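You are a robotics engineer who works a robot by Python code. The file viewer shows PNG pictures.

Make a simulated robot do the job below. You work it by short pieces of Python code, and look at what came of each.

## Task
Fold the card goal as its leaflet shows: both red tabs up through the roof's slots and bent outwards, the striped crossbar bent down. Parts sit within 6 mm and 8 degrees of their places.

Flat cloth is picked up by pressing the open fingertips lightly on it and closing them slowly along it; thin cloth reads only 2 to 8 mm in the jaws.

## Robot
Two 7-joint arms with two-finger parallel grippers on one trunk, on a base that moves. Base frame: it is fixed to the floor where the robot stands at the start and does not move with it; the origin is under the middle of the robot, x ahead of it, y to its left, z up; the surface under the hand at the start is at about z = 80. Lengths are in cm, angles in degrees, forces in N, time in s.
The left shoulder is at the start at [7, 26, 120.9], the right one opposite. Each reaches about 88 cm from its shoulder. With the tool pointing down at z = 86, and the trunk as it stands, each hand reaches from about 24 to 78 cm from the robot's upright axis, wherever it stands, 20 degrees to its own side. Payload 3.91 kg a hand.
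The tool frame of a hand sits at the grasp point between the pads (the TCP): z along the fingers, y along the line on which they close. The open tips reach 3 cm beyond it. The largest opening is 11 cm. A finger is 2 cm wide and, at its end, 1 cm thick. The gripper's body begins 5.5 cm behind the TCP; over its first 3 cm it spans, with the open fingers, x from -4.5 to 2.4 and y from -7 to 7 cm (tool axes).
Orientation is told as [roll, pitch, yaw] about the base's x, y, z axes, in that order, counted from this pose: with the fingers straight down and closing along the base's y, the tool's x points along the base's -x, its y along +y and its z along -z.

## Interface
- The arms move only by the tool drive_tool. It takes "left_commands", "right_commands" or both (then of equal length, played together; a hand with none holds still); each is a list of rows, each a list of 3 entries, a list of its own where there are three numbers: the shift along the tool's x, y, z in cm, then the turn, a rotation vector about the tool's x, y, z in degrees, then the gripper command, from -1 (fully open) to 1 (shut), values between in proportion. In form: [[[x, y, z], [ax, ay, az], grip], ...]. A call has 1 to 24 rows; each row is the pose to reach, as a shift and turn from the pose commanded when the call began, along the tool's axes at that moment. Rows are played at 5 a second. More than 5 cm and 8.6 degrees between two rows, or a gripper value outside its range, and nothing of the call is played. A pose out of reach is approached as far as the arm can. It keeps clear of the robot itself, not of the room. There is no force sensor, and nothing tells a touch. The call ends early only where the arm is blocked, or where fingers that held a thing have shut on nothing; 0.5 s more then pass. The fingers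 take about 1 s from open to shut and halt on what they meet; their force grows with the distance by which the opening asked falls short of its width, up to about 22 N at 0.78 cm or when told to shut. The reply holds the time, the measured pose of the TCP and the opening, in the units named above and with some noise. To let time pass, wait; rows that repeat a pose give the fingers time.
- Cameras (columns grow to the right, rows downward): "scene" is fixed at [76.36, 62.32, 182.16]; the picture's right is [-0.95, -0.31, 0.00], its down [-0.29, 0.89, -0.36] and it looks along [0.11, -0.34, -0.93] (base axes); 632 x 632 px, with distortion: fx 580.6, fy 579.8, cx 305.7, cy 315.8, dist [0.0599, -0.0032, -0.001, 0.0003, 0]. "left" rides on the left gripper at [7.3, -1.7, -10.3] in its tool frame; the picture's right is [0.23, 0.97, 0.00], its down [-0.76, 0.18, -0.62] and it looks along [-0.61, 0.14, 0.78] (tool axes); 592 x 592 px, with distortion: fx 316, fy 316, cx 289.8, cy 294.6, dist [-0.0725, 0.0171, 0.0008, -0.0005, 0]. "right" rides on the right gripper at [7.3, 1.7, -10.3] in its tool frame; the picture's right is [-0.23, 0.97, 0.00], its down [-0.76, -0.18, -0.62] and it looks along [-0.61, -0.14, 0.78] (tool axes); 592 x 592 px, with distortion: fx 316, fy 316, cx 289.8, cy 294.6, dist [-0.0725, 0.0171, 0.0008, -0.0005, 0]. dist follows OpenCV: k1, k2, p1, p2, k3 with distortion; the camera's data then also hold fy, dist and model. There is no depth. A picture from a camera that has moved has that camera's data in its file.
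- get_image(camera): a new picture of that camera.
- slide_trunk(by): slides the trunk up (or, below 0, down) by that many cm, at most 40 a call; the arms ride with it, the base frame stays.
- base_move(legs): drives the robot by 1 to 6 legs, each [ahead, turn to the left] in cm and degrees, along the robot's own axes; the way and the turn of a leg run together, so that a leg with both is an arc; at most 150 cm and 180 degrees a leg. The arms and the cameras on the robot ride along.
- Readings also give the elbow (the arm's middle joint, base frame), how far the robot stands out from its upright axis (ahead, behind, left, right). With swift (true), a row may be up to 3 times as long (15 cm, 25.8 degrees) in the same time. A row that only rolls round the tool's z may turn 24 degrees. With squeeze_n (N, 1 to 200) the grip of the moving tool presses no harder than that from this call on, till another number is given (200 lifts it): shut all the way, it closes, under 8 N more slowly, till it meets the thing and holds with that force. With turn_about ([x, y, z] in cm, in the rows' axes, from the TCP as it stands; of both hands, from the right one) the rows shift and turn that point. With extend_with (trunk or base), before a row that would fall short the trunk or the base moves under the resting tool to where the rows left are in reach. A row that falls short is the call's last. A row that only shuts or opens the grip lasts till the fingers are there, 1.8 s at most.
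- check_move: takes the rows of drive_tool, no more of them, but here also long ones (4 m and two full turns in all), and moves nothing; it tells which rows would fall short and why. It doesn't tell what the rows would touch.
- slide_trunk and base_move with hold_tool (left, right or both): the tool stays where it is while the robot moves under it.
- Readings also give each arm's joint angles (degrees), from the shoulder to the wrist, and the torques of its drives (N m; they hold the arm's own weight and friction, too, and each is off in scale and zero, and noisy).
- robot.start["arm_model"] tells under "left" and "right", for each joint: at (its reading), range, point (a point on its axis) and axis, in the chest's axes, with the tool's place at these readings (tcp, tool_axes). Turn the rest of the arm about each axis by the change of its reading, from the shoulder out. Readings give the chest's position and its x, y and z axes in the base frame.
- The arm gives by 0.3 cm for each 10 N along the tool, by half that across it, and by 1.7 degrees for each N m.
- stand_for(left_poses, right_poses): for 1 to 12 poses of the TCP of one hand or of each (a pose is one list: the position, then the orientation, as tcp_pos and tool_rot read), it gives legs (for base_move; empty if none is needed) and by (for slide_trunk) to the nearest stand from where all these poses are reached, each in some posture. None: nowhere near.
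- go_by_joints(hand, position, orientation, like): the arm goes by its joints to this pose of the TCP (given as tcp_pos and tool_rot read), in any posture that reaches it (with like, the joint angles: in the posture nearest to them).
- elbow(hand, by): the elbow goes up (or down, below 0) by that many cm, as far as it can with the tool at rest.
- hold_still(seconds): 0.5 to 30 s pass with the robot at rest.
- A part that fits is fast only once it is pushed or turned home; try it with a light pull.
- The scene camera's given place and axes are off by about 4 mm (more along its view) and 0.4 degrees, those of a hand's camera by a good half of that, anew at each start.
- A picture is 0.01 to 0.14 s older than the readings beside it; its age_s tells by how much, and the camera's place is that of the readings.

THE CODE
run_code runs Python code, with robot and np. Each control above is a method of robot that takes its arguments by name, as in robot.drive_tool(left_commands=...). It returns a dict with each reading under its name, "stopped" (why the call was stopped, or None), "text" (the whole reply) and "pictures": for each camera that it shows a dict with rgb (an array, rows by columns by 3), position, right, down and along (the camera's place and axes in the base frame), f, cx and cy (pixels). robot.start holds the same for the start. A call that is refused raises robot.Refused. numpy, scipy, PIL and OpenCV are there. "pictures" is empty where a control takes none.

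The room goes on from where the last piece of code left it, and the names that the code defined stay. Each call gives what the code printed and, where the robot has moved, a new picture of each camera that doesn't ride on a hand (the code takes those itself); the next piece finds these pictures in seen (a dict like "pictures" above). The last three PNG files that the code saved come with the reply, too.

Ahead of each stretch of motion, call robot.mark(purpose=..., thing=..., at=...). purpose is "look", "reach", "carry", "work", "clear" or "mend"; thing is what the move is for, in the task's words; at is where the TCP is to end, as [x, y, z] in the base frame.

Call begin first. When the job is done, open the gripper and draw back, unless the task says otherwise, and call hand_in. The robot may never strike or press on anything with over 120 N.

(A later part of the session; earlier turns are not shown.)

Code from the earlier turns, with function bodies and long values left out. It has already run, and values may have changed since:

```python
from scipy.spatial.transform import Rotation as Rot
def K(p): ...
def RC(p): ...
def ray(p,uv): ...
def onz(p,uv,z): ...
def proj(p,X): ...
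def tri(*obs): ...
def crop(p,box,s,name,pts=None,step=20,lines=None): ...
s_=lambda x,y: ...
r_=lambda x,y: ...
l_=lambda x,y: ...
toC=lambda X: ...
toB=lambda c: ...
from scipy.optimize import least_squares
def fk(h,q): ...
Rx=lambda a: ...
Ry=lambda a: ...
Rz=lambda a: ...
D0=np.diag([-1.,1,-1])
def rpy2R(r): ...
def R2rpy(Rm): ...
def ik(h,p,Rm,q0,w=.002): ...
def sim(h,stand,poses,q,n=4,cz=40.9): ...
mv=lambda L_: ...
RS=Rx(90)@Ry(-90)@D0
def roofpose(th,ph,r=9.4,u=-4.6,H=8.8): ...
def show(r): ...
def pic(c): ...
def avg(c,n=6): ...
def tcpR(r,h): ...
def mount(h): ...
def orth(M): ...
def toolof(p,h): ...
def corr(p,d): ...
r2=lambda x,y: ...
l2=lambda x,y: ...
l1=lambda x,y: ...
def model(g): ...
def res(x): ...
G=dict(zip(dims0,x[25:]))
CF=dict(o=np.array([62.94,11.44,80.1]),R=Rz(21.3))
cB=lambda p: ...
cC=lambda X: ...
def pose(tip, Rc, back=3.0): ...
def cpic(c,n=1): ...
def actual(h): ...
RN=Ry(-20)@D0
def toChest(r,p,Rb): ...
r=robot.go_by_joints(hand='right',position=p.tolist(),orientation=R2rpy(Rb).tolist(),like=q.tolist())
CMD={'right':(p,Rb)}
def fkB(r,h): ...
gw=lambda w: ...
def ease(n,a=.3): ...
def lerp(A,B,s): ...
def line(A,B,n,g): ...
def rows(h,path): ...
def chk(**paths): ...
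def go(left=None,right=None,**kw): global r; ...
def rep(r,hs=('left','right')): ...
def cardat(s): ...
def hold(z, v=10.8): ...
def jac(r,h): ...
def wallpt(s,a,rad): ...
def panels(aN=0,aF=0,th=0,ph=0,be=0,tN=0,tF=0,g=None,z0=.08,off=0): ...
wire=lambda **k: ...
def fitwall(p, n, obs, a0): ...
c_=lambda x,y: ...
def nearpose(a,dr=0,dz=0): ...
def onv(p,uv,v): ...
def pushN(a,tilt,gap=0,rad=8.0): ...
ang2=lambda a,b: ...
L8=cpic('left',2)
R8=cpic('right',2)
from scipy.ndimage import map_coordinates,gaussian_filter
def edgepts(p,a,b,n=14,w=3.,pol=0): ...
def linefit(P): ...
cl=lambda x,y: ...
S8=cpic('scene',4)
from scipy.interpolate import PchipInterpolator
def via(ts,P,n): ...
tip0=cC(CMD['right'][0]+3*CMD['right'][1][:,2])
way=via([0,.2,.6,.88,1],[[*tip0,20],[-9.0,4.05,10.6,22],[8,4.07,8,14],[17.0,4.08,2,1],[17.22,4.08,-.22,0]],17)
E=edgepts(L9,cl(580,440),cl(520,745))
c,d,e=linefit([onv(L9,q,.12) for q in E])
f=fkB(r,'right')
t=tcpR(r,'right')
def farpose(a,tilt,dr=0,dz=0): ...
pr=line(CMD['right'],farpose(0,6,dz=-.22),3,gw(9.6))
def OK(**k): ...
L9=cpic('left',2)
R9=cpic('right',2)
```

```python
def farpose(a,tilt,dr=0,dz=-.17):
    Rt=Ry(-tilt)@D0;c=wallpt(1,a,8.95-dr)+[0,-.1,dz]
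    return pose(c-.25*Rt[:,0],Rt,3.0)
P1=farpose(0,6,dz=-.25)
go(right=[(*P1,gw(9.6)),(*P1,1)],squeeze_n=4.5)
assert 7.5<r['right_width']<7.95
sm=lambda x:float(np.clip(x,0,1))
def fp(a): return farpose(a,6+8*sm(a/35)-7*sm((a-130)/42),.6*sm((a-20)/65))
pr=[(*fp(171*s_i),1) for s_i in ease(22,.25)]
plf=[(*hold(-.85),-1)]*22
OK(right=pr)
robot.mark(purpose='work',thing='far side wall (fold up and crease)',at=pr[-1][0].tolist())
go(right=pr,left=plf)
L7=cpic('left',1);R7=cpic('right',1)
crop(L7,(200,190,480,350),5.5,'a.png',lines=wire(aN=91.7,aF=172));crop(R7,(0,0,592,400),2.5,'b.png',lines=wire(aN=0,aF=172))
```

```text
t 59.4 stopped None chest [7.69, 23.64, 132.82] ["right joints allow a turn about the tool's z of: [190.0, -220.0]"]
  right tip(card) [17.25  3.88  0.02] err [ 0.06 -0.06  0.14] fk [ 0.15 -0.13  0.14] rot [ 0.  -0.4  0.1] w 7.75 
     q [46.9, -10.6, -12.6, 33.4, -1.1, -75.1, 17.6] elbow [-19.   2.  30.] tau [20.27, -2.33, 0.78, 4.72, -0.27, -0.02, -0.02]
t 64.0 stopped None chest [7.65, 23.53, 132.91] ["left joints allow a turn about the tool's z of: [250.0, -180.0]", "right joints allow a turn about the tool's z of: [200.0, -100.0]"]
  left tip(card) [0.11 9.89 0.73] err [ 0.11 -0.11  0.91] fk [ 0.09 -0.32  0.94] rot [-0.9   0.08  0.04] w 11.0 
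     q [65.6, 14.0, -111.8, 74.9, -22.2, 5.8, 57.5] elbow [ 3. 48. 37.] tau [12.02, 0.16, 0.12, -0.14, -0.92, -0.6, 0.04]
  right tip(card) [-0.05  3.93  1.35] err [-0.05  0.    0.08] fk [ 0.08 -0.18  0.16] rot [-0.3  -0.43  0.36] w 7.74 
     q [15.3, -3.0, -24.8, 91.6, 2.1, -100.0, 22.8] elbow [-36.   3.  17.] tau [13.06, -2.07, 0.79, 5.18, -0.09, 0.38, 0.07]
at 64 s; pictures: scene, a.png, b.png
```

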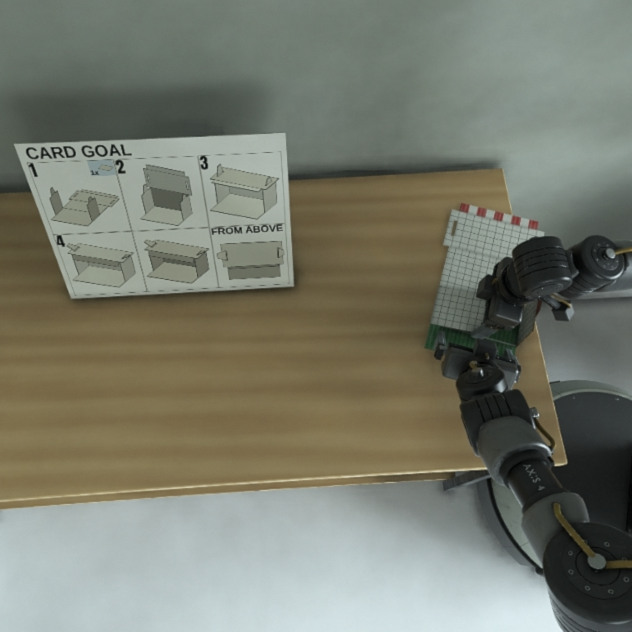

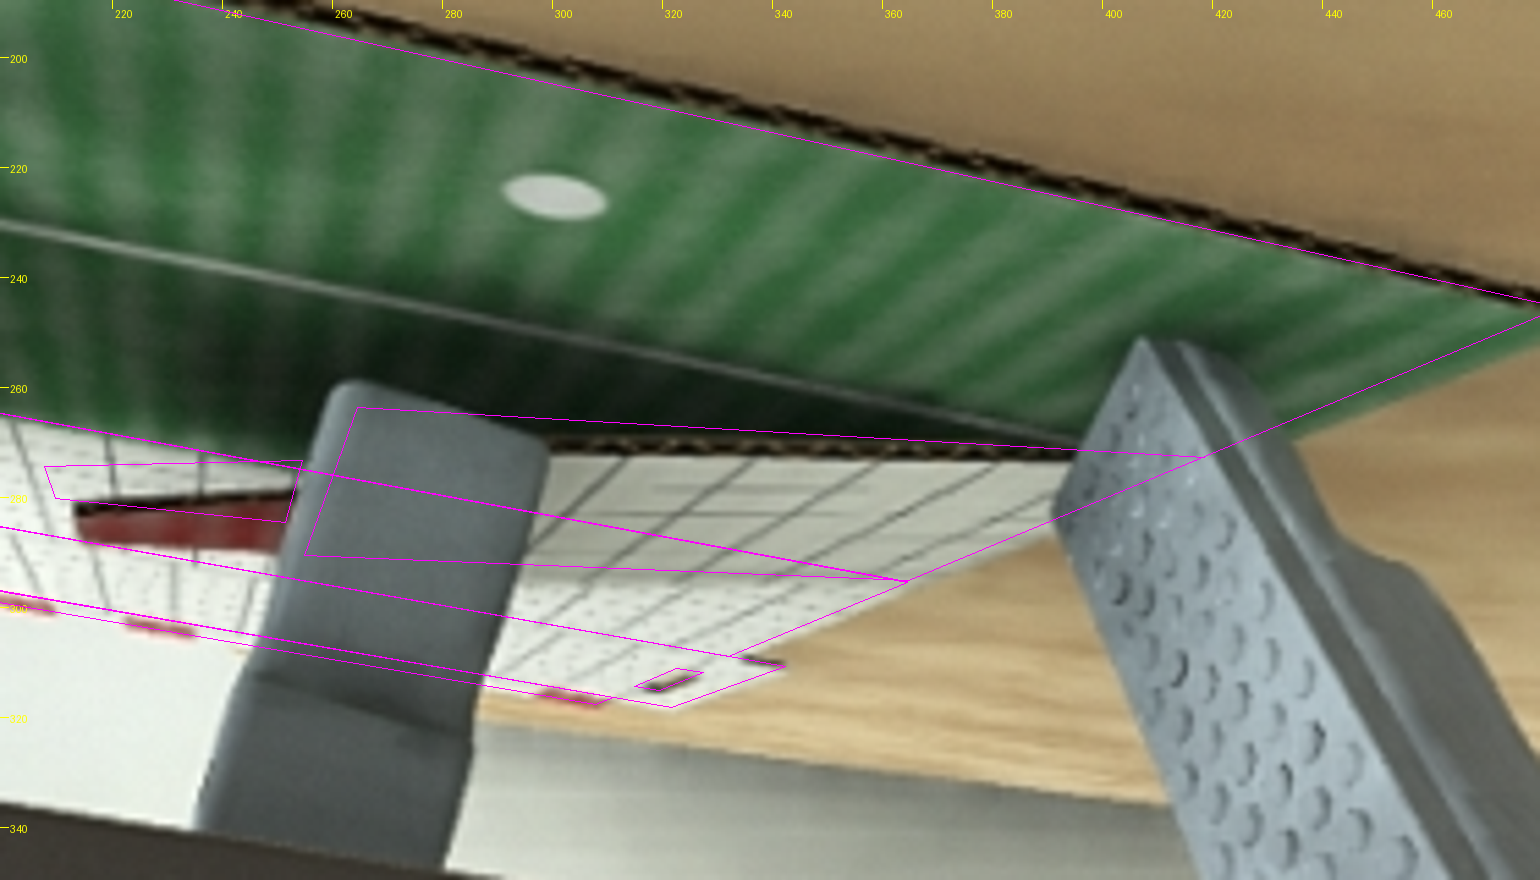

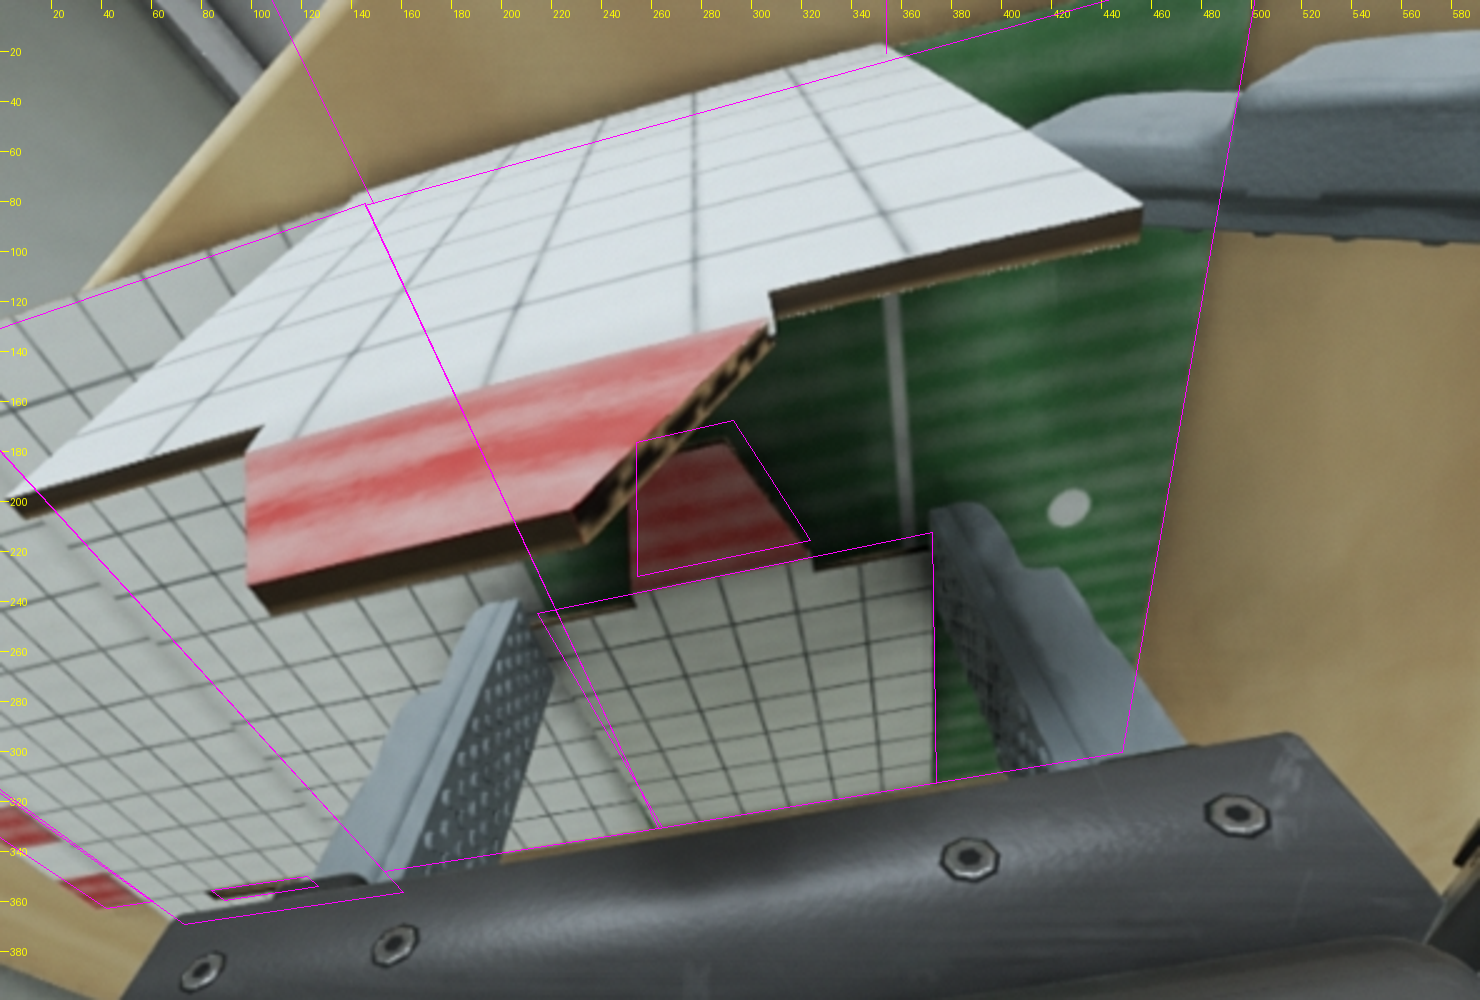

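```python
cl2=lambda x,y:(200+x/5.5-.5,190+y/5.5-.5)
E=edgepts(L7,cl2(565,455),cl2(1055,462),pol=1);c,d,e=linefit([onv(L7,q,7.93) for q in E]);aF=180+ang2(0*d,d);print(c,aF,e)
def fret(a,tilt):
    Rt=Ry(-tilt)@D0;c=wallpt(1,a,8.88)+[0,-.1,-.15]
    return pose(c-.78*Rt[:,0],Rt,2.65)
print(cC(fret(aF,7)[0])-cC(CMD['right'][0]))
P1=(CMD['right'][0]-[0,0,.12],CMD['right'][1])
pr=[(*P1,1)]*4+[(*fret(170-80*s_i,7+9*sm(2*s_i)),1) for s_i in ease(11)]
pr+=[(*pr[-1][:2],gw(9.6))]
OK(right=pr)
robot.mark(purpose='work',thing='far side wall (ease to upright and let go)',at=pr[-1][0].tolist())
go(right=pr)
L8=cpic('left',2);R8=cpic('right',2)
crop(L8,(100,190,480,390),4,'a.png',lines=wire(aN=91.7,aF=90,off=.1));crop(R8,(0,0,592,400),2.5,'b.png',lines=wire(aN=90,aF=90,off=.1)[3:5])
```

```text
[3.59 7.93 0.96] 169.76856237661917 0.0033087008439837014
[0.09 0.   0.01]
t 68.2 stopped None chest [7.7, 23.51, 132.91] ["right joints allow a turn about the tool's z of: [200.0, -250.0]"]
  right tip(card) [8.77 3.82 8.61] err [-0.05 -0.12 -0.1 ] fk [ 0.1  -0.16 -0.  ] rot [ 0.  -0.1  0.1] w 9.58 
     q [25.9, -4.0, -23.2, 88.3, 1.7, -98.9, 22.0] elbow [-30.   2.  20.] tau [16.24, -2.08, 1.15, 5.59, -0.1, 0.2, -0.07]
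at 68 s; pictures: scene, a.png, b.png
```

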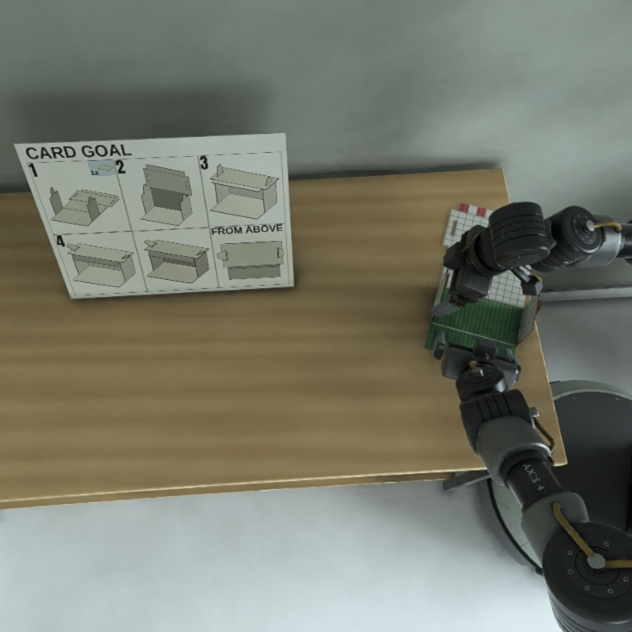

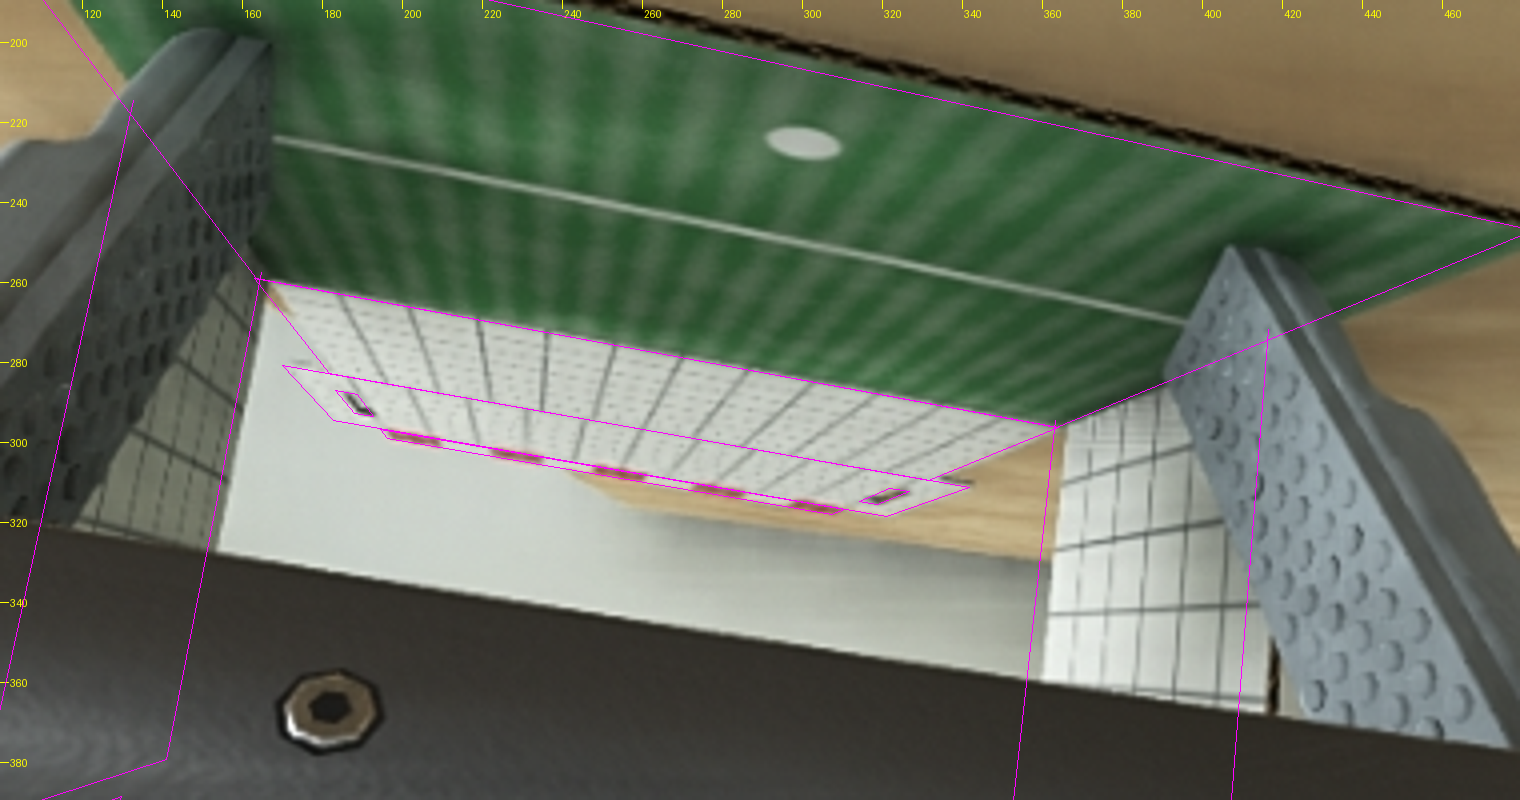

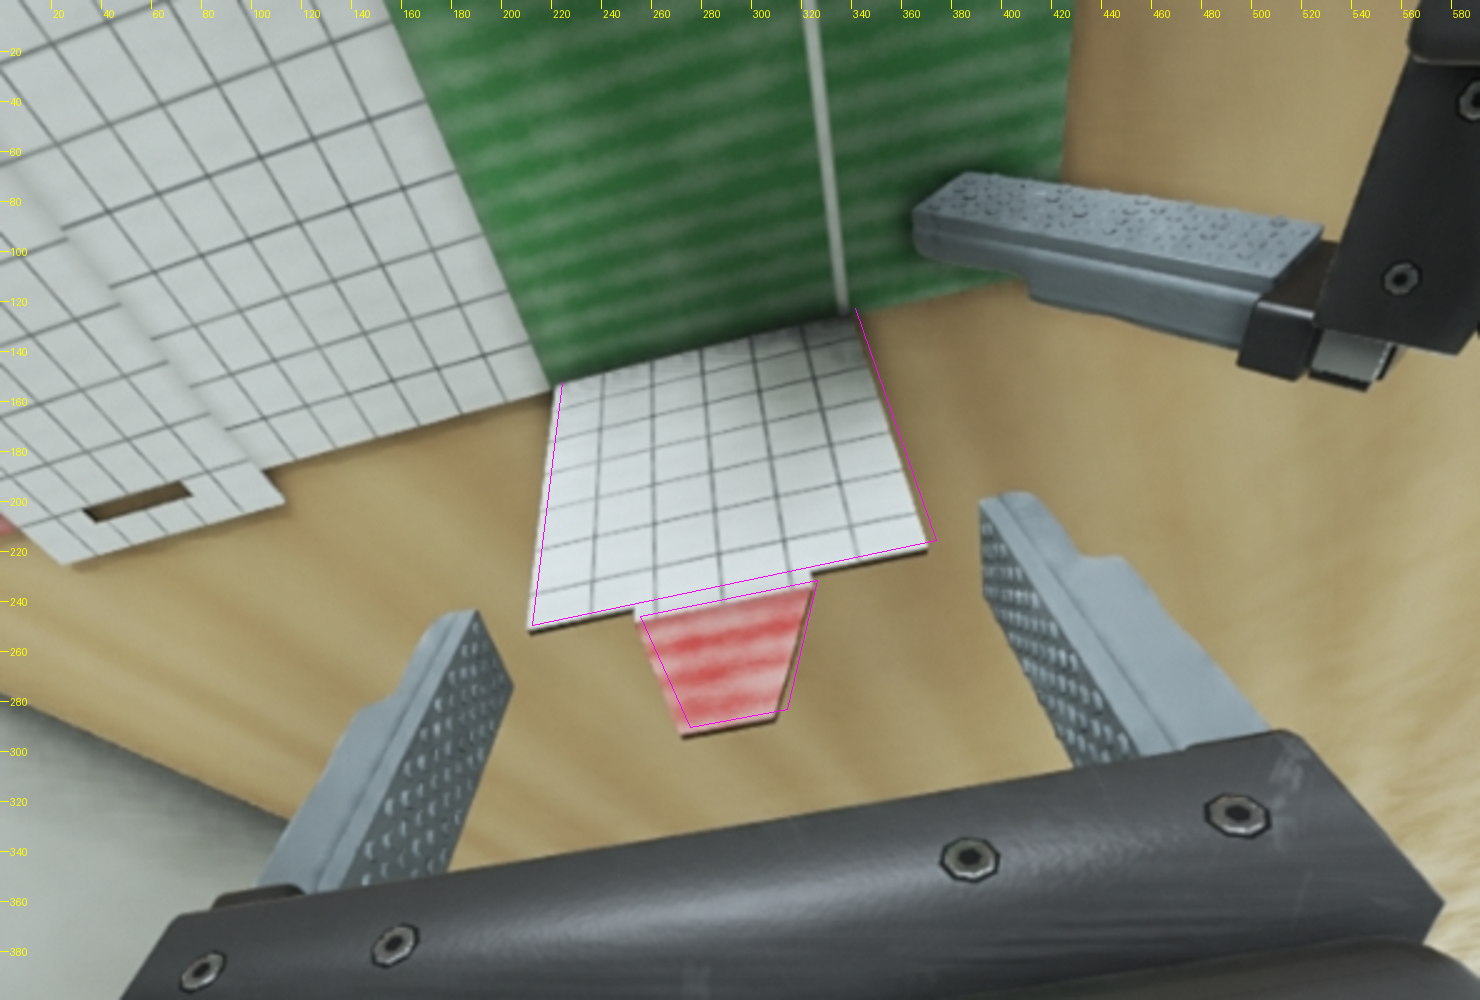

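```python
def wallangles(p):
    E=edgepts(p,(172,260),(360,295),n=25);c,d,e=linefit([onv(p,q,0) for q in E]);f0=ang2(0*d,d)
    E=edgepts(p,(165,270),(154.3,324));c1,d1,e1=linefit([onv(p,q,.12) for q in E])
    E=edgepts(p,(365.5,301),(360,356));c2,d2,e2=linefit([onv(p,q,.12) for q in E])
    b1=c1-d1*(c1[2]-c[2])/d1[2];b2=c2-d2*(c2[2]-c[2])/d2[2]
    print('floor',round(f0,2),'near',round(180-ang2(0*d,d1)+f0,2),'far',round(ang2(0*d,d2)-f0,2),b1,b2,e1,e2)
wallangles(L8)
def fitpose(p,obs,names,a0,fixed={},sig=(.25,.25,.25,.25,.25,.25)):
    # obs: (panel,index,off,uv); fits small camera error and angles
    def f(x):
        q=corr(p,x[:6]);k=dict(fixed,**dict(zip(names,x[6:])));Ps={o:panels(off=o,**k) for o in set(o[2] for o in obs)}
        return np.r_[((proj(q,[cB(Ps[o][n][i]) for n,i,o,uv in obs])-[o[3] for o in obs])/.5).ravel(),x[:6]/sig]
    s=least_squares(f,np.r_[np.zeros(6),a0],loss='soft_l1');sd=np.sqrt(np.diag(np.linalg.inv(s.jac.T@s.jac)))
    print(dict(zip(names,s.x[6:].round(2))),sd[6:],s.x[:6],'rms px',np.std(s.fun[:-6])*.5);return corr(p,s.x[:6]),s.x[6:]
Rq,_=fitpose(R8,[('wallF',1,.1,c_(527,630)),('wallF',2,.1,c_(926,548)),('tabF',1,.1,c_(680,735)),('tabF',2,.1,c_(774,717)),('floor',1,.1,c_(553,390)),('roof',3,.1,c_(286,503)),('roof',2,.1,c_(63,567)),('back',2,.1,c_(261,470))],['aF'],[90])
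crop(R8,(15,175,125,235),13,'a.png',step=10)
```

```text
floor 0.07 near 91.83 far 89.48 [-7.68  0.12  0.16] [8.13 0.12 0.16] 0.0038538770691207984 0.006358354953352737
{'aF': np.float64(89.2)} [0.36] [ 0.2  -0.03  0.01 -0.   -0.03  0.07] rms px 0.5147204323040803
at 68 s; pictures: a.png
```

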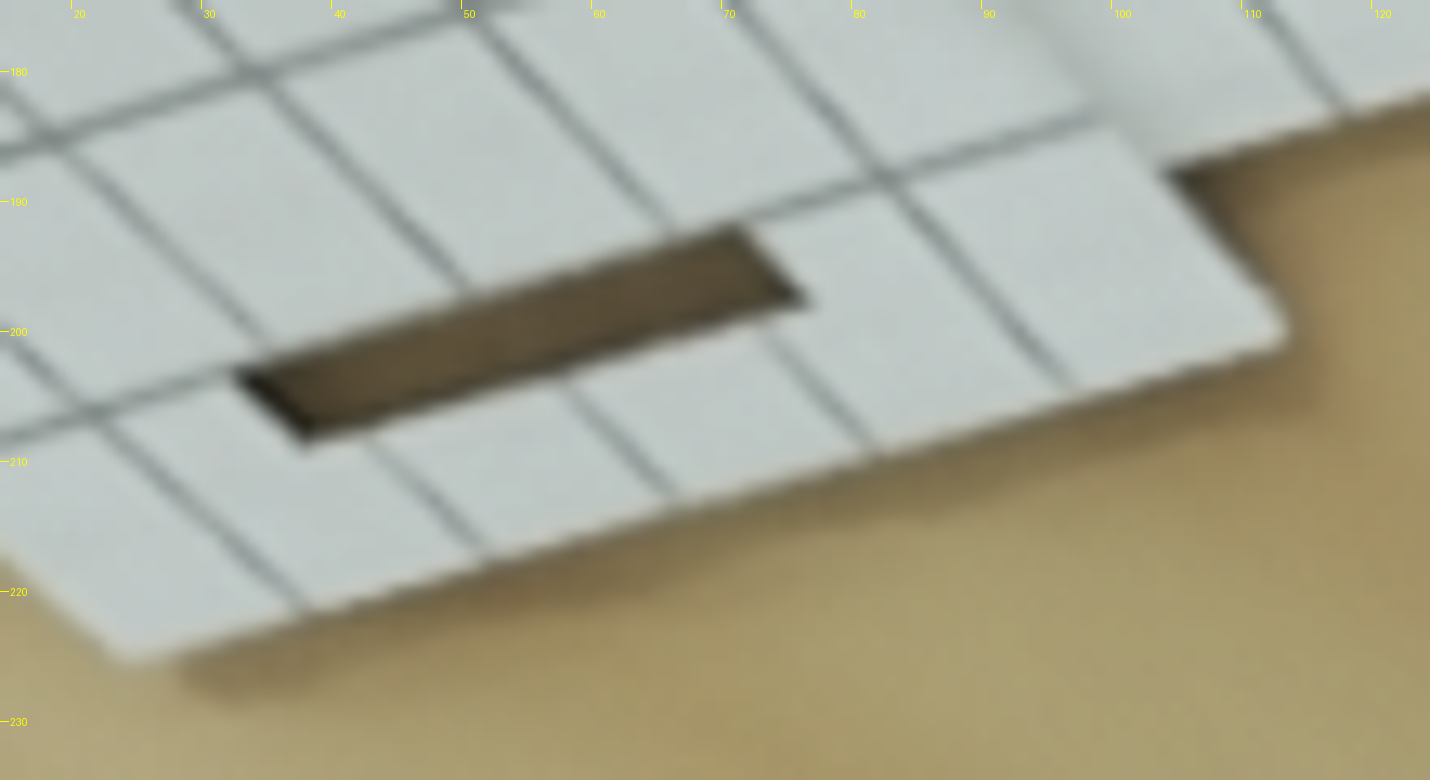

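```python
k_=lambda x,y:(15+x/13-.5,175+y/13-.5)
for n,q in dict(a=(228,372),b=(303,447),c=(738,220),d=(812,303),bt=(1155,172),ear=(1297,340),front=(120,668)).items(): print(n,cC(onz(Rq,k_(*q),80.28)))
```

```text
a [  7.57 -14.85   0.18]
b [  8.13 -14.88   0.18]
c [  7.57 -11.33   0.18]
d [  8.16 -11.34   0.18]
bt [ 7.98 -8.93  0.18]
ear [ 9.17 -8.9   0.18]
front [  9.15 -17.32   0.18]
at 68 s; pictures: none, as the robot has not moved
```

```python
P0=CMD['right'];P1=(P0[0]-.21*CF['R'][:,0],P0[1])
robot.mark(purpose='work',thing='far side wall (line its tab up with the slot)',at=P1[0].tolist())
go(right=[(*P0,1),(*P1,1),(*P1,1),(*P1,1),(*P1,gw(9.6))])
L9=cpic('left',2);R9=cpic('right',2);wallangles(L9)
crop(R9,(0,0,592,400),2.5,'b.png')
```

```text
t 70.7 stopped None chest [7.7, 23.52, 132.91] ["right joints allow a turn about the tool's z of: [200.0, -250.0]"]
  right tip(card) [8.67 4.04 8.61] err [ 0.06  0.11 -0.1 ] fk [ 0.09 -0.21 -0.07] rot [-0.19 -0.2   0.04] w 9.57 
     q [25.7, -3.7, -23.7, 88.7, 1.8, -99.1, 22.3] elbow [-30.   2.  20.] tau [17.06, -2.12, 0.87, 5.34, -0.04, 0.11, 0.03]
floor 0.05 near 91.88 far 91.02 [-7.67  0.12  0.17] [8.12 0.12 0.17] 0.0021249343469930317 0.008127027499904453
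at 71 s; pictures: scene, b.png
```

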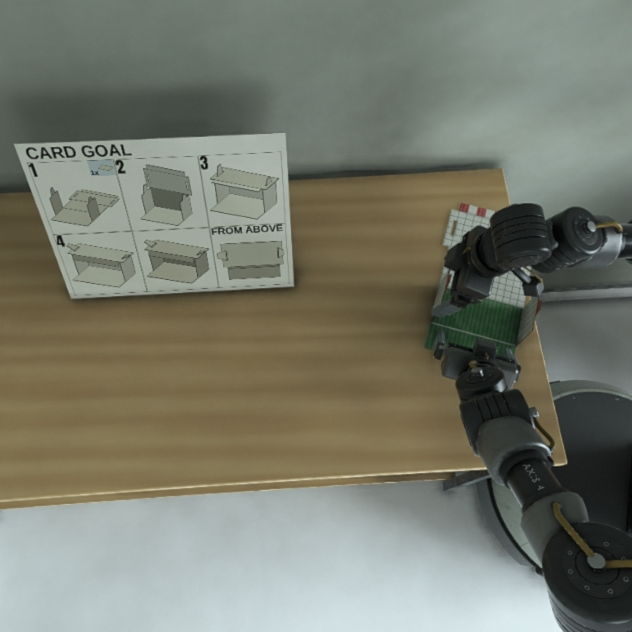

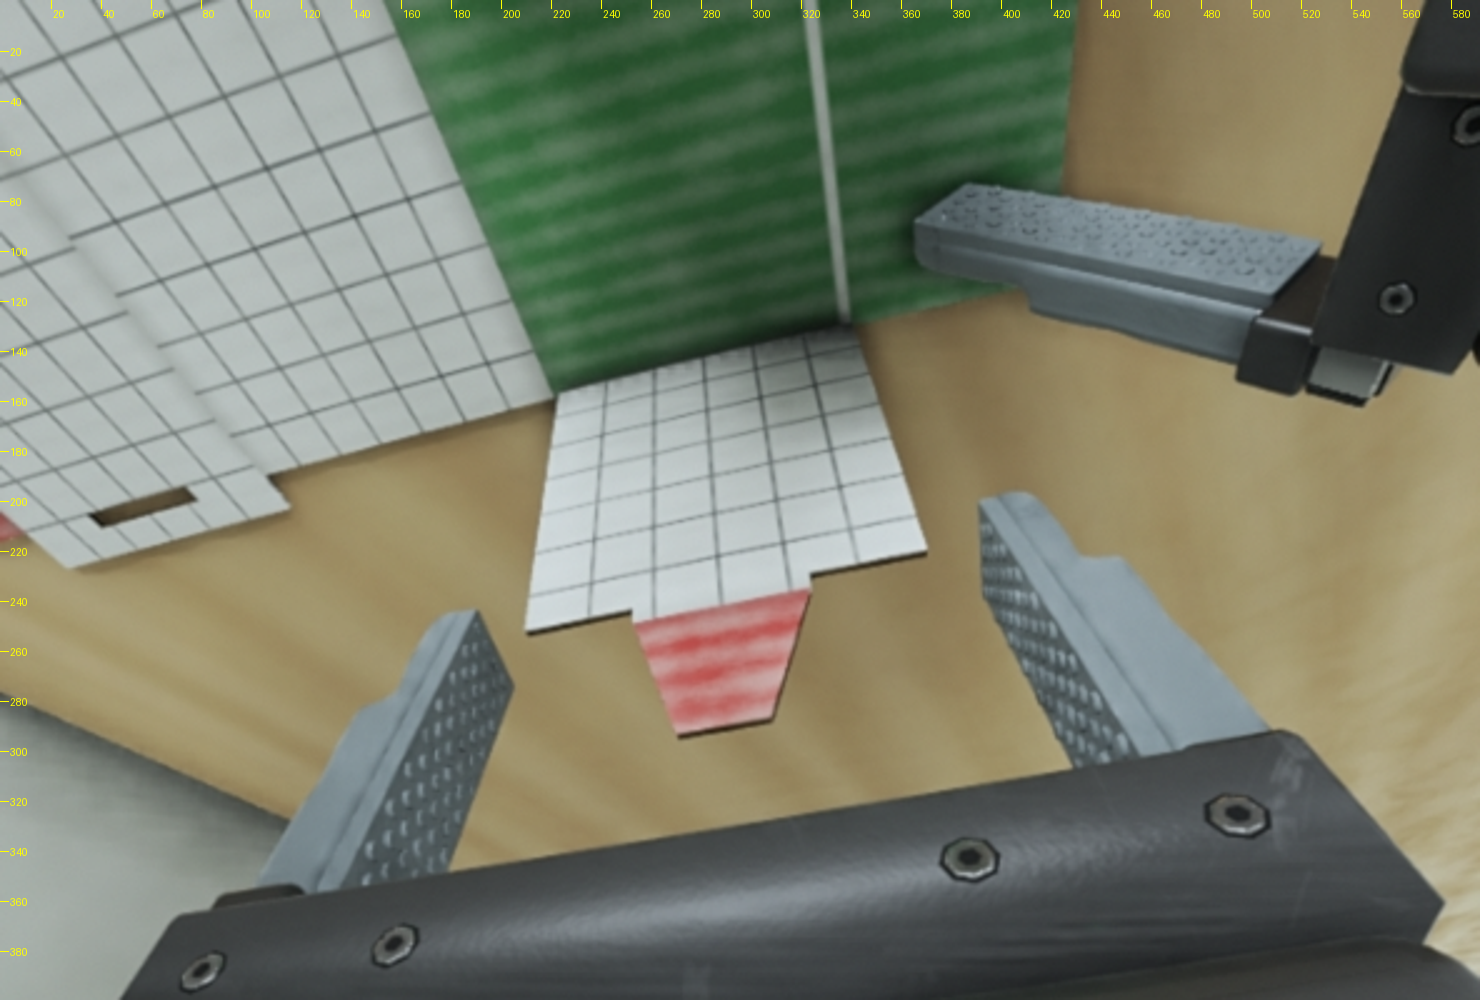

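```python
P0=pose(wallpt(-1,91.8,8.6)+[0,-.08,0],RN,2);P1=(P0[0]-.17*CF['R'][:,0],P0[1])
pr=line(CMD['right'],P0,9,gw(9.6));OK(right=pr)
robot.mark(purpose='work',thing='near side wall (line its tab up with the slot)',at=P1[0].tolist())
go(right=pr)
go(right=[(*P0,1),(*P1,1),(*P1,1),(*P1,1),(*P1,gw(9.6))])
L9=cpic('left',2);R9=cpic('right',2);wallangles(L9)
crop(R9,(0,0,592,400),2.5,'b.png')
```

```text
t 73.5 stopped None chest [7.63, 23.68, 133.03] ["right joints allow a turn about the tool's z of: [140.0, -30.0]"]
  right tip(card) [-7.28  3.88  7.66] err [ 0.06 -0.08 -0.11] fk [ 0.02 -0.02 -0.01] rot [-0.  -0.3 -0.1] w 9.57 
     q [9.6, 10.1, -41.7, 118.7, 1.5, -104.2, 41.5] elbow [-43.  -2.  16.] tau [9.61, -1.17, 1.65, 5.52, 0.02, 0.12, 0.02]
t 76.5 stopped None chest [7.63, 23.68, 133.03] ["right joints allow a turn about the tool's z of: [140.0, -30.0]"]
  right tip(card) [-7.54  3.92  7.68] err [-0.03 -0.02 -0.09] fk [ 0.12 -0.01  0.06] rot [-0.28 -0.3  -0.1 ] w 9.56 
     q [9.9, 10.3, -42.2, 118.8, 1.3, -104.6, 42.2] elbow [-42.  -3.  16.] tau [9.63, -1.16, 1.81, 5.14, 0.0, 0.11, -0.06]
floor 0.08 near 90.97 far 90.75 [-7.69  0.12  0.16] [8.08 0.12 0.16] 0.006021304684258977 0.006389230925615492
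at 77 s; pictures: scene, b.png
```

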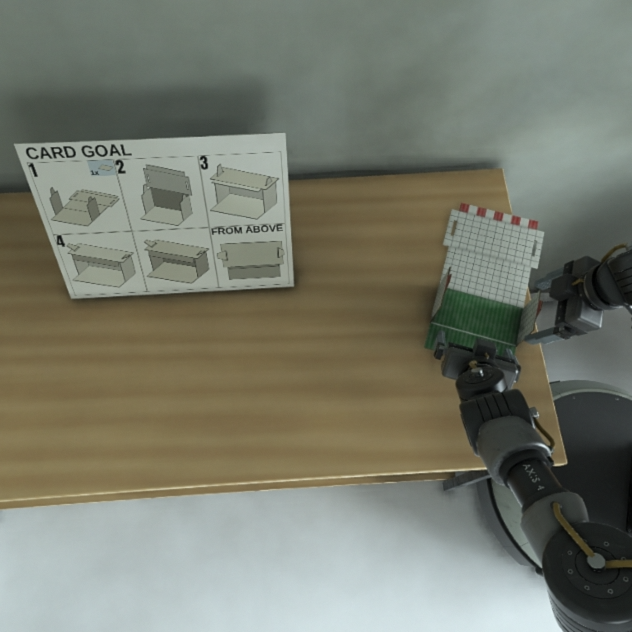

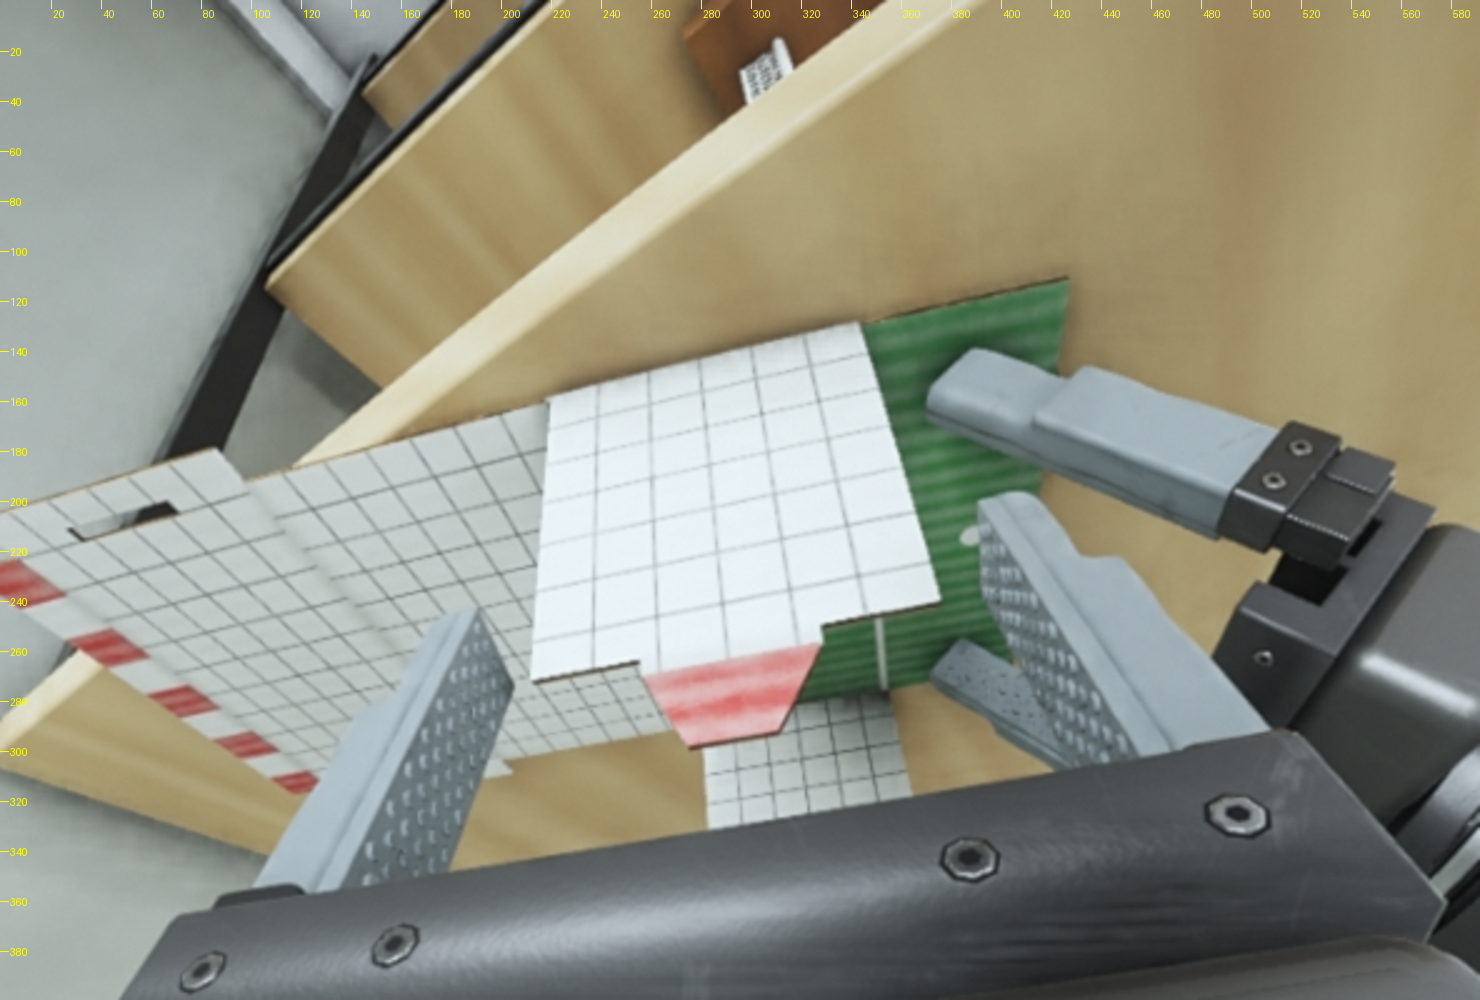

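```python
Rq,_=fitpose(R9,[('wallN',1,-.1,c_(531,680)),('wallN',2,-.1,c_(941,599)),('tabN',1,-.1,c_(688,746)),('tabN',2,-.1,c_(781,730)),('tabN',0,-.1,c_(641,676)),('tabN',3,-.1,c_(824,642)),('wallN',0,-.1,c_(548,398)),('wallN',3,-.1,c_(859,321)),('floor',3,.1,c_(1069,279)),('roof',0,.1,c_(218,449)),('back',1,.1,c_(247,482)),('roof',3,.1,c_(515,772))],['aN'],[90])
S9=cpic('scene',4);crop(S9,(400,180,580,380),6.5,'a.png',lines=wire(aN=90.9,aF=90.9,off=.1))
print([cC(onz(S9,uv,80.05)) for uv in[(503,176),(513,226),(526,286)]],[cC(onz(Rq,c_(*q),80.05)) for q in[(350,452),(105,668),(0,745)]])
```

```text
{'aN': np.float64(90.58)} [0.3] [ 0.07 -0.08 -0.11  0.04 -0.22  0.06] rms px 0.6566251152733708
[array([  0.6 , -28.26,  -0.05]), array([ -3.32, -17.22,  -0.05]), array([-7.82, -4.94, -0.05])] [array([-7.91, -5.76, -0.05]), array([ -2.37, -19.65,  -0.05]), array([  0.38, -27.98,  -0.05])]
at 77 s; pictures: a.png
```

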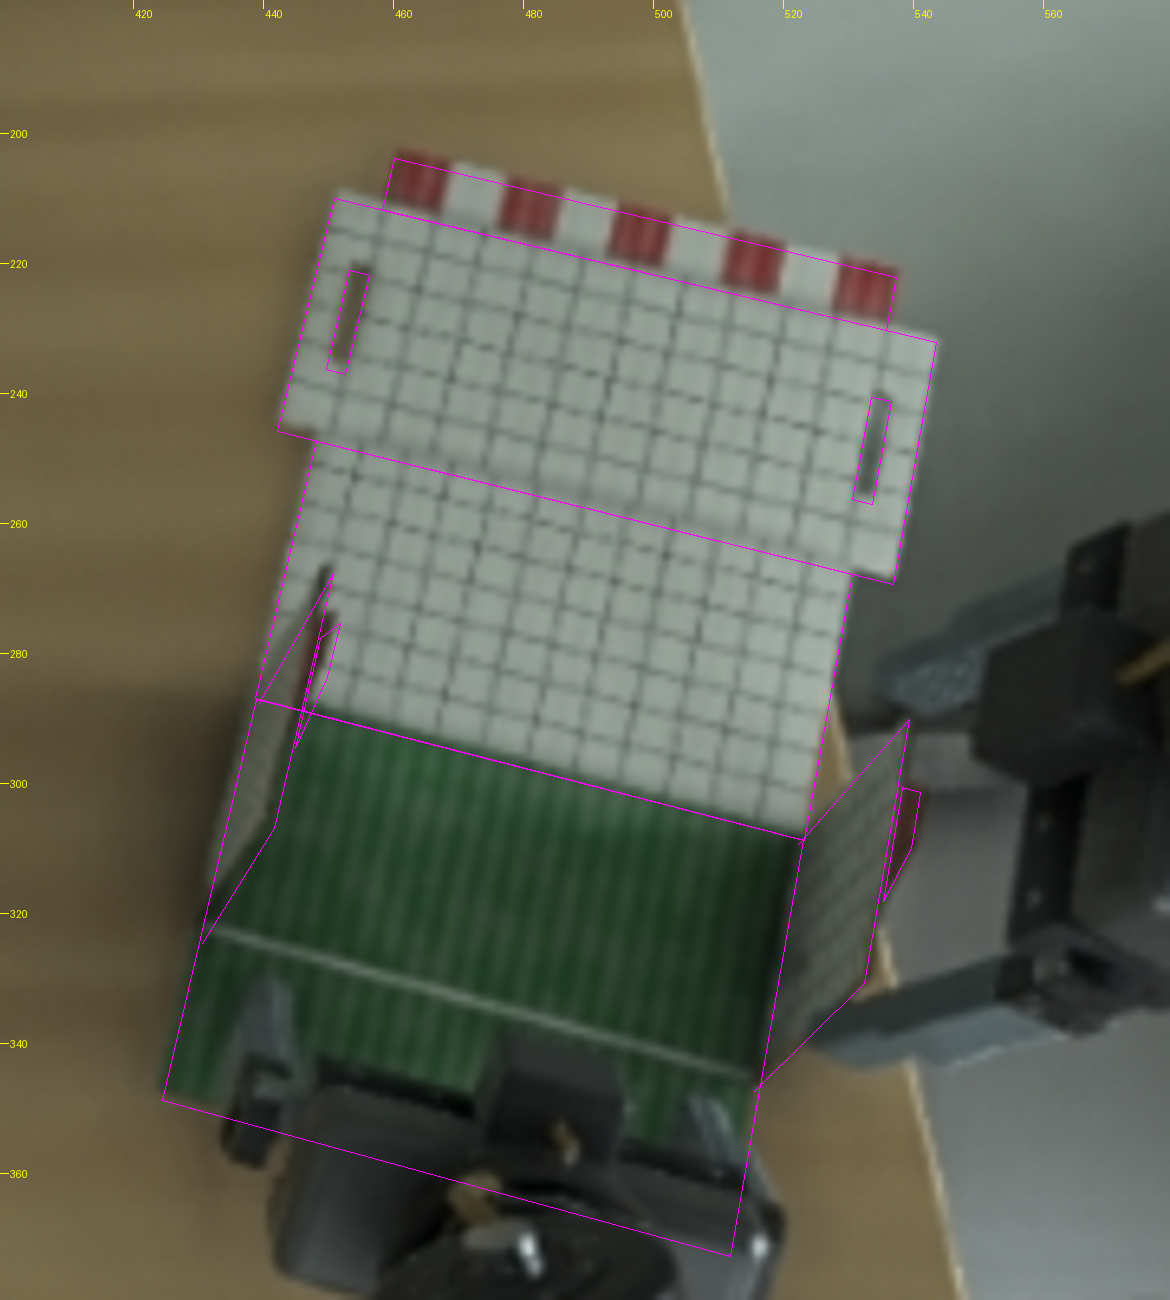

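```python
k_=lambda x,y:(400+x/6.5-.5,180+y/6.5-.5)
def fitcard(p,obs,**k):
    o0=CF['o'].copy();R0_=CF['R'].copy();Ps={o:panels(off=o,**k) for o in set(o[2] for o in obs)};X=np.array([Ps[o][n][i] for n,i,o,uv in obs])
    f=lambda x:(proj(p,(X@Rz(x[2]).T+[x[0],x[1],0])@R0_.T+o0)-[o[3] for o in obs]).ravel()
    s=least_squares(f,[0,0,0.],loss='soft_l1');print('card du,dv,dyaw',s.x,'rms',np.std(s.fun));return s.x
def shiftcard(x): CF['o']=CF['o']+CF['R']@[x[0],x[1],0];CF['R']=CF['R']@Rz(x[2])
x=fitcard(S9,[('bar',2,.1,k_(397,148)),('bar',1,.1,k_(899,268)),('roof',2,.1,k_(336,189)),('roof',1,.1,k_(940,336)),('roof',3,.1,k_(280,425)),('roof',0,.1,k_(896,578)),('floor',2,.1,k_(158,1094)),('floor',0,.1,k_(803,832))])
shiftcard([0,-.15,-.25]);CF['o'][2]=80.04
G.update(HB=8.88,DR=8.42,us=7.87,s0=2.43,s1=5.98,WK=7.98,WR=9.18)
def rp_(th,ph,rad=7.3,u=-8.3,H=8.85,z0=.1):
    p=np.array([u,0,z0])+Rx(-th)@np.array([0,-H,0])+Rx(-th-ph)@np.array([0,-rad,0]);return pose(p,Rx(-th-ph)@RS)
tipof=lambda P:cC(P[0]+3*P[1][:,2])
def tippath(h,ts,pts,Rend,n,g,rs=(0,1)):
    t0=tipof(CMD[h]);f=PchipInterpolator([0]+ts,np.array([t0]+pts,float));R0_=CF['R'].T@CMD[h][1];rv=Rot.from_matrix(Rend@R0_.T).as_rotvec()
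    return [(*pose(f(s_i),Rot.from_rotvec(rv*sm((s_i-rs[0])/(rs[1]-rs[0]))).as_matrix()@R0_),g(s_i) if callable(g) else g) for s_i in ease(n,.2)]
pr=tippath('right',[.22,.6,1],[(-13,3,7.7),(-14,-9,3.5),(-10.8,-16.15,.12)],RS,17,lambda s_i:gw(9.6) if s_i<.25 else gw(2.4))
print(chk(right=pr))
full=[pr[4],pr[9],pr[-1]]+[(*rp_(a,b),1) for a,b in[(0,0),(0,45),(0,90),(0,130),(0,168),(5,120),(25,75),(60,45),(89,35),(89,60),(89,90)]]
print(chk(right=full))
```

```text
card du,dv,dyaw [ 0.04 -0.27 -0.2 ] rms 0.29324457922426955
right hand would fall short: row 6, 7, 8, 9, 10, 11, 12, 13, 14, 15, 16, 17 (row 6: joint 7 at its end (1 is at the shoulder); short by 1.1 cm and 4.0 degrees; another posture of the arm reaches the last pose; with extend_with the robot looks for a place from which the rows are in reach)
right hand would fall short: row 2, 3, 4, 5, 6, 7, 8, 9, 10, 11, 12, 13, 14 (row 2: joint 7 at its end (1 is at the shoulder); short by 12.4 cm and 37.0 degrees; another posture of the arm reaches the last pose; with extend_with the robot looks for a place from which the rows are in reach)
at 77 s; pictures: scene
```

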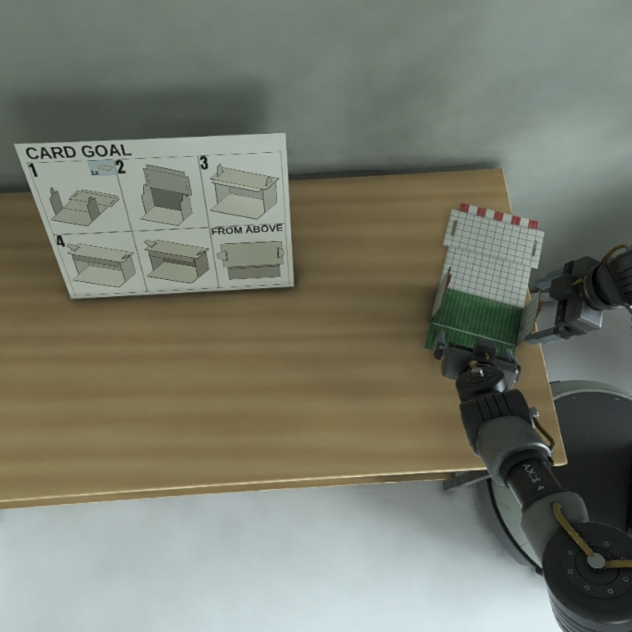

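```python
def simpath(h,path,every=1):
    q=np.array(r[h+'_joint angles'])
    for i,P in enumerate(path):
        q,e=ik(h,*toChest(r,P[0],P[1]),q)
        if i%every==0 or i==len(path)-1: print(i,tipof(P).round(1),q.round(0),'e%.1f'%e,toC(np.array(r['chest axes']).T@fk(h,q)[2][3]+r['chest position']).round(0))
    return q
def fkq(h,q):
    A=np.array(r['chest axes']).T;a,b,_=fk(h,q);return A@a+r['chest position'],orth(A@b)
q0=np.array(r['right_joint angles']);PG=pose((-10.8,-16.15,.12),RS)
q1,e=ik('right',*toChest(r,*PG),np.array([-20,22,-32,87,40,22,116.]));print(q1,e)
for s_i in np.linspace(0,1,9):
    P=fkq('right',q0+(q1-q0)*s_i);print(tipof(P),P[1][:,2]@CF['R'],P[1][:,0]@CF['R'])
f=PchipInterpolator([0,.25,.6,1],np.array([[*tipof(CMD['right']),20,0],[-13,3,5,52,2],[-14,-9,2,78,35],[-10.8,-16.15,.12,90,90]]))
pr=[]
for s_i in ease(21,.15):
    w=f(s_i);pr.append((*pose(w[:3],Ry(-w[3])@D0@Rz(w[4])),gw(9.6) if s_i<.28 else gw(2.4)))
print(np.abs(pr[-1][1]-PG[1]).max());simpath('right',pr,2);print(chk(right=pr))
```

```text
[-22.44  20.77 -31.75  85.03  41.84  24.39 116.  ] 8.299044269765053e-05
[-7.41  4.05  7.88] [ 0.35 -0.   -0.94] [-0.94 -0.   -0.35]
[-5.62  4.76  4.64] [ 0.43  0.1  -0.9 ] [-0.88  0.27 -0.39]
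[-3.95  4.11  1.94] [ 0.54  0.16 -0.83] [-0.76  0.52 -0.39]
[-2.69  2.09 -0.21] [ 0.65  0.17 -0.74] [-0.59  0.72 -0.35]
[-2.15 -1.09 -1.72] [ 0.77  0.14 -0.63] [-0.4   0.87 -0.3 ]
[-2.6  -5.03 -2.47] [ 0.87  0.09 -0.49] [-0.22  0.95 -0.22]
[-4.19 -9.23 -2.39] [ 0.94  0.03 -0.34] [-0.08  0.99 -0.14]
[ -6.94 -13.1   -1.47] [ 0.99 -0.01 -0.17] [-0.    1.   -0.06]
[-10.8  -16.15   0.12] [ 1.  0. -0.] [-0.  1.  0.]
4.4408920985006257e-16
0 [-7.8  4.1  7.7] [  10.   12.  -44.  120.    1. -103.   45.] e0.0 [-43.  -3.  16.]
2 [-9.9  3.9  6.8] [ 20.  24. -65. 123. -11. -97.  79.] e0.0 [-42. -12.  20.]
4 [-12.4   3.4   5.6] [  43.   24. -102.  123.  -37. -103.  139.] e0.0 [-31. -15.  26.]
6 [-13.3   2.1   4.5] [  50.   16. -122.  118.  -40. -113.  164.] e0.0 [-27. -12.  28.]
8 [-13.7  -1.9   3.4] [  59.   10. -145.  115.  -15. -113.  170.] e3.0 [-22. -10.  31.]
10 [-14.   -6.7   2.5] [  58.   13. -145.  113.   -5. -113.  170.] e7.7 [-23. -12.  31.]
12 [-14.   -9.9   1.8] [  57.   15. -145.  111.    7. -113.  170.] e11.6 [-24. -13.  31.]
14 [-13.5 -12.4   1.1] [  56.   16. -145.  106.   20. -113.  170.] e15.0 [-25. -13.  30.]
16 [-12.5 -14.4   0.6] [  56.   27. -145.  102.   45.  -87.  170.] e17.3 [-29. -19.  32.]
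18 [-11.3 -15.8   0.2] [ -3.  32. -79.  77.  81.   4. 128.] e0.0 [-56. -11.  19.]
20 [-10.8 -16.2   0.1] [ -3.  31. -78.  76.  80.   5. 135.] e0.0 [-56. -11.  19.]
right hand would fall short: row 8, 9, 10, 11, 12, 13, 14, 15, 16, 17, 18, 19, 20, 21 (row 8: joint 6 at its end (1 is at the shoulder); short by 0.6 cm and 2.0 degrees; another posture of the arm reaches the last pose; with extend_with the robot looks for a place from which the rows are in reach)
at 77 s; pictures: scene
```

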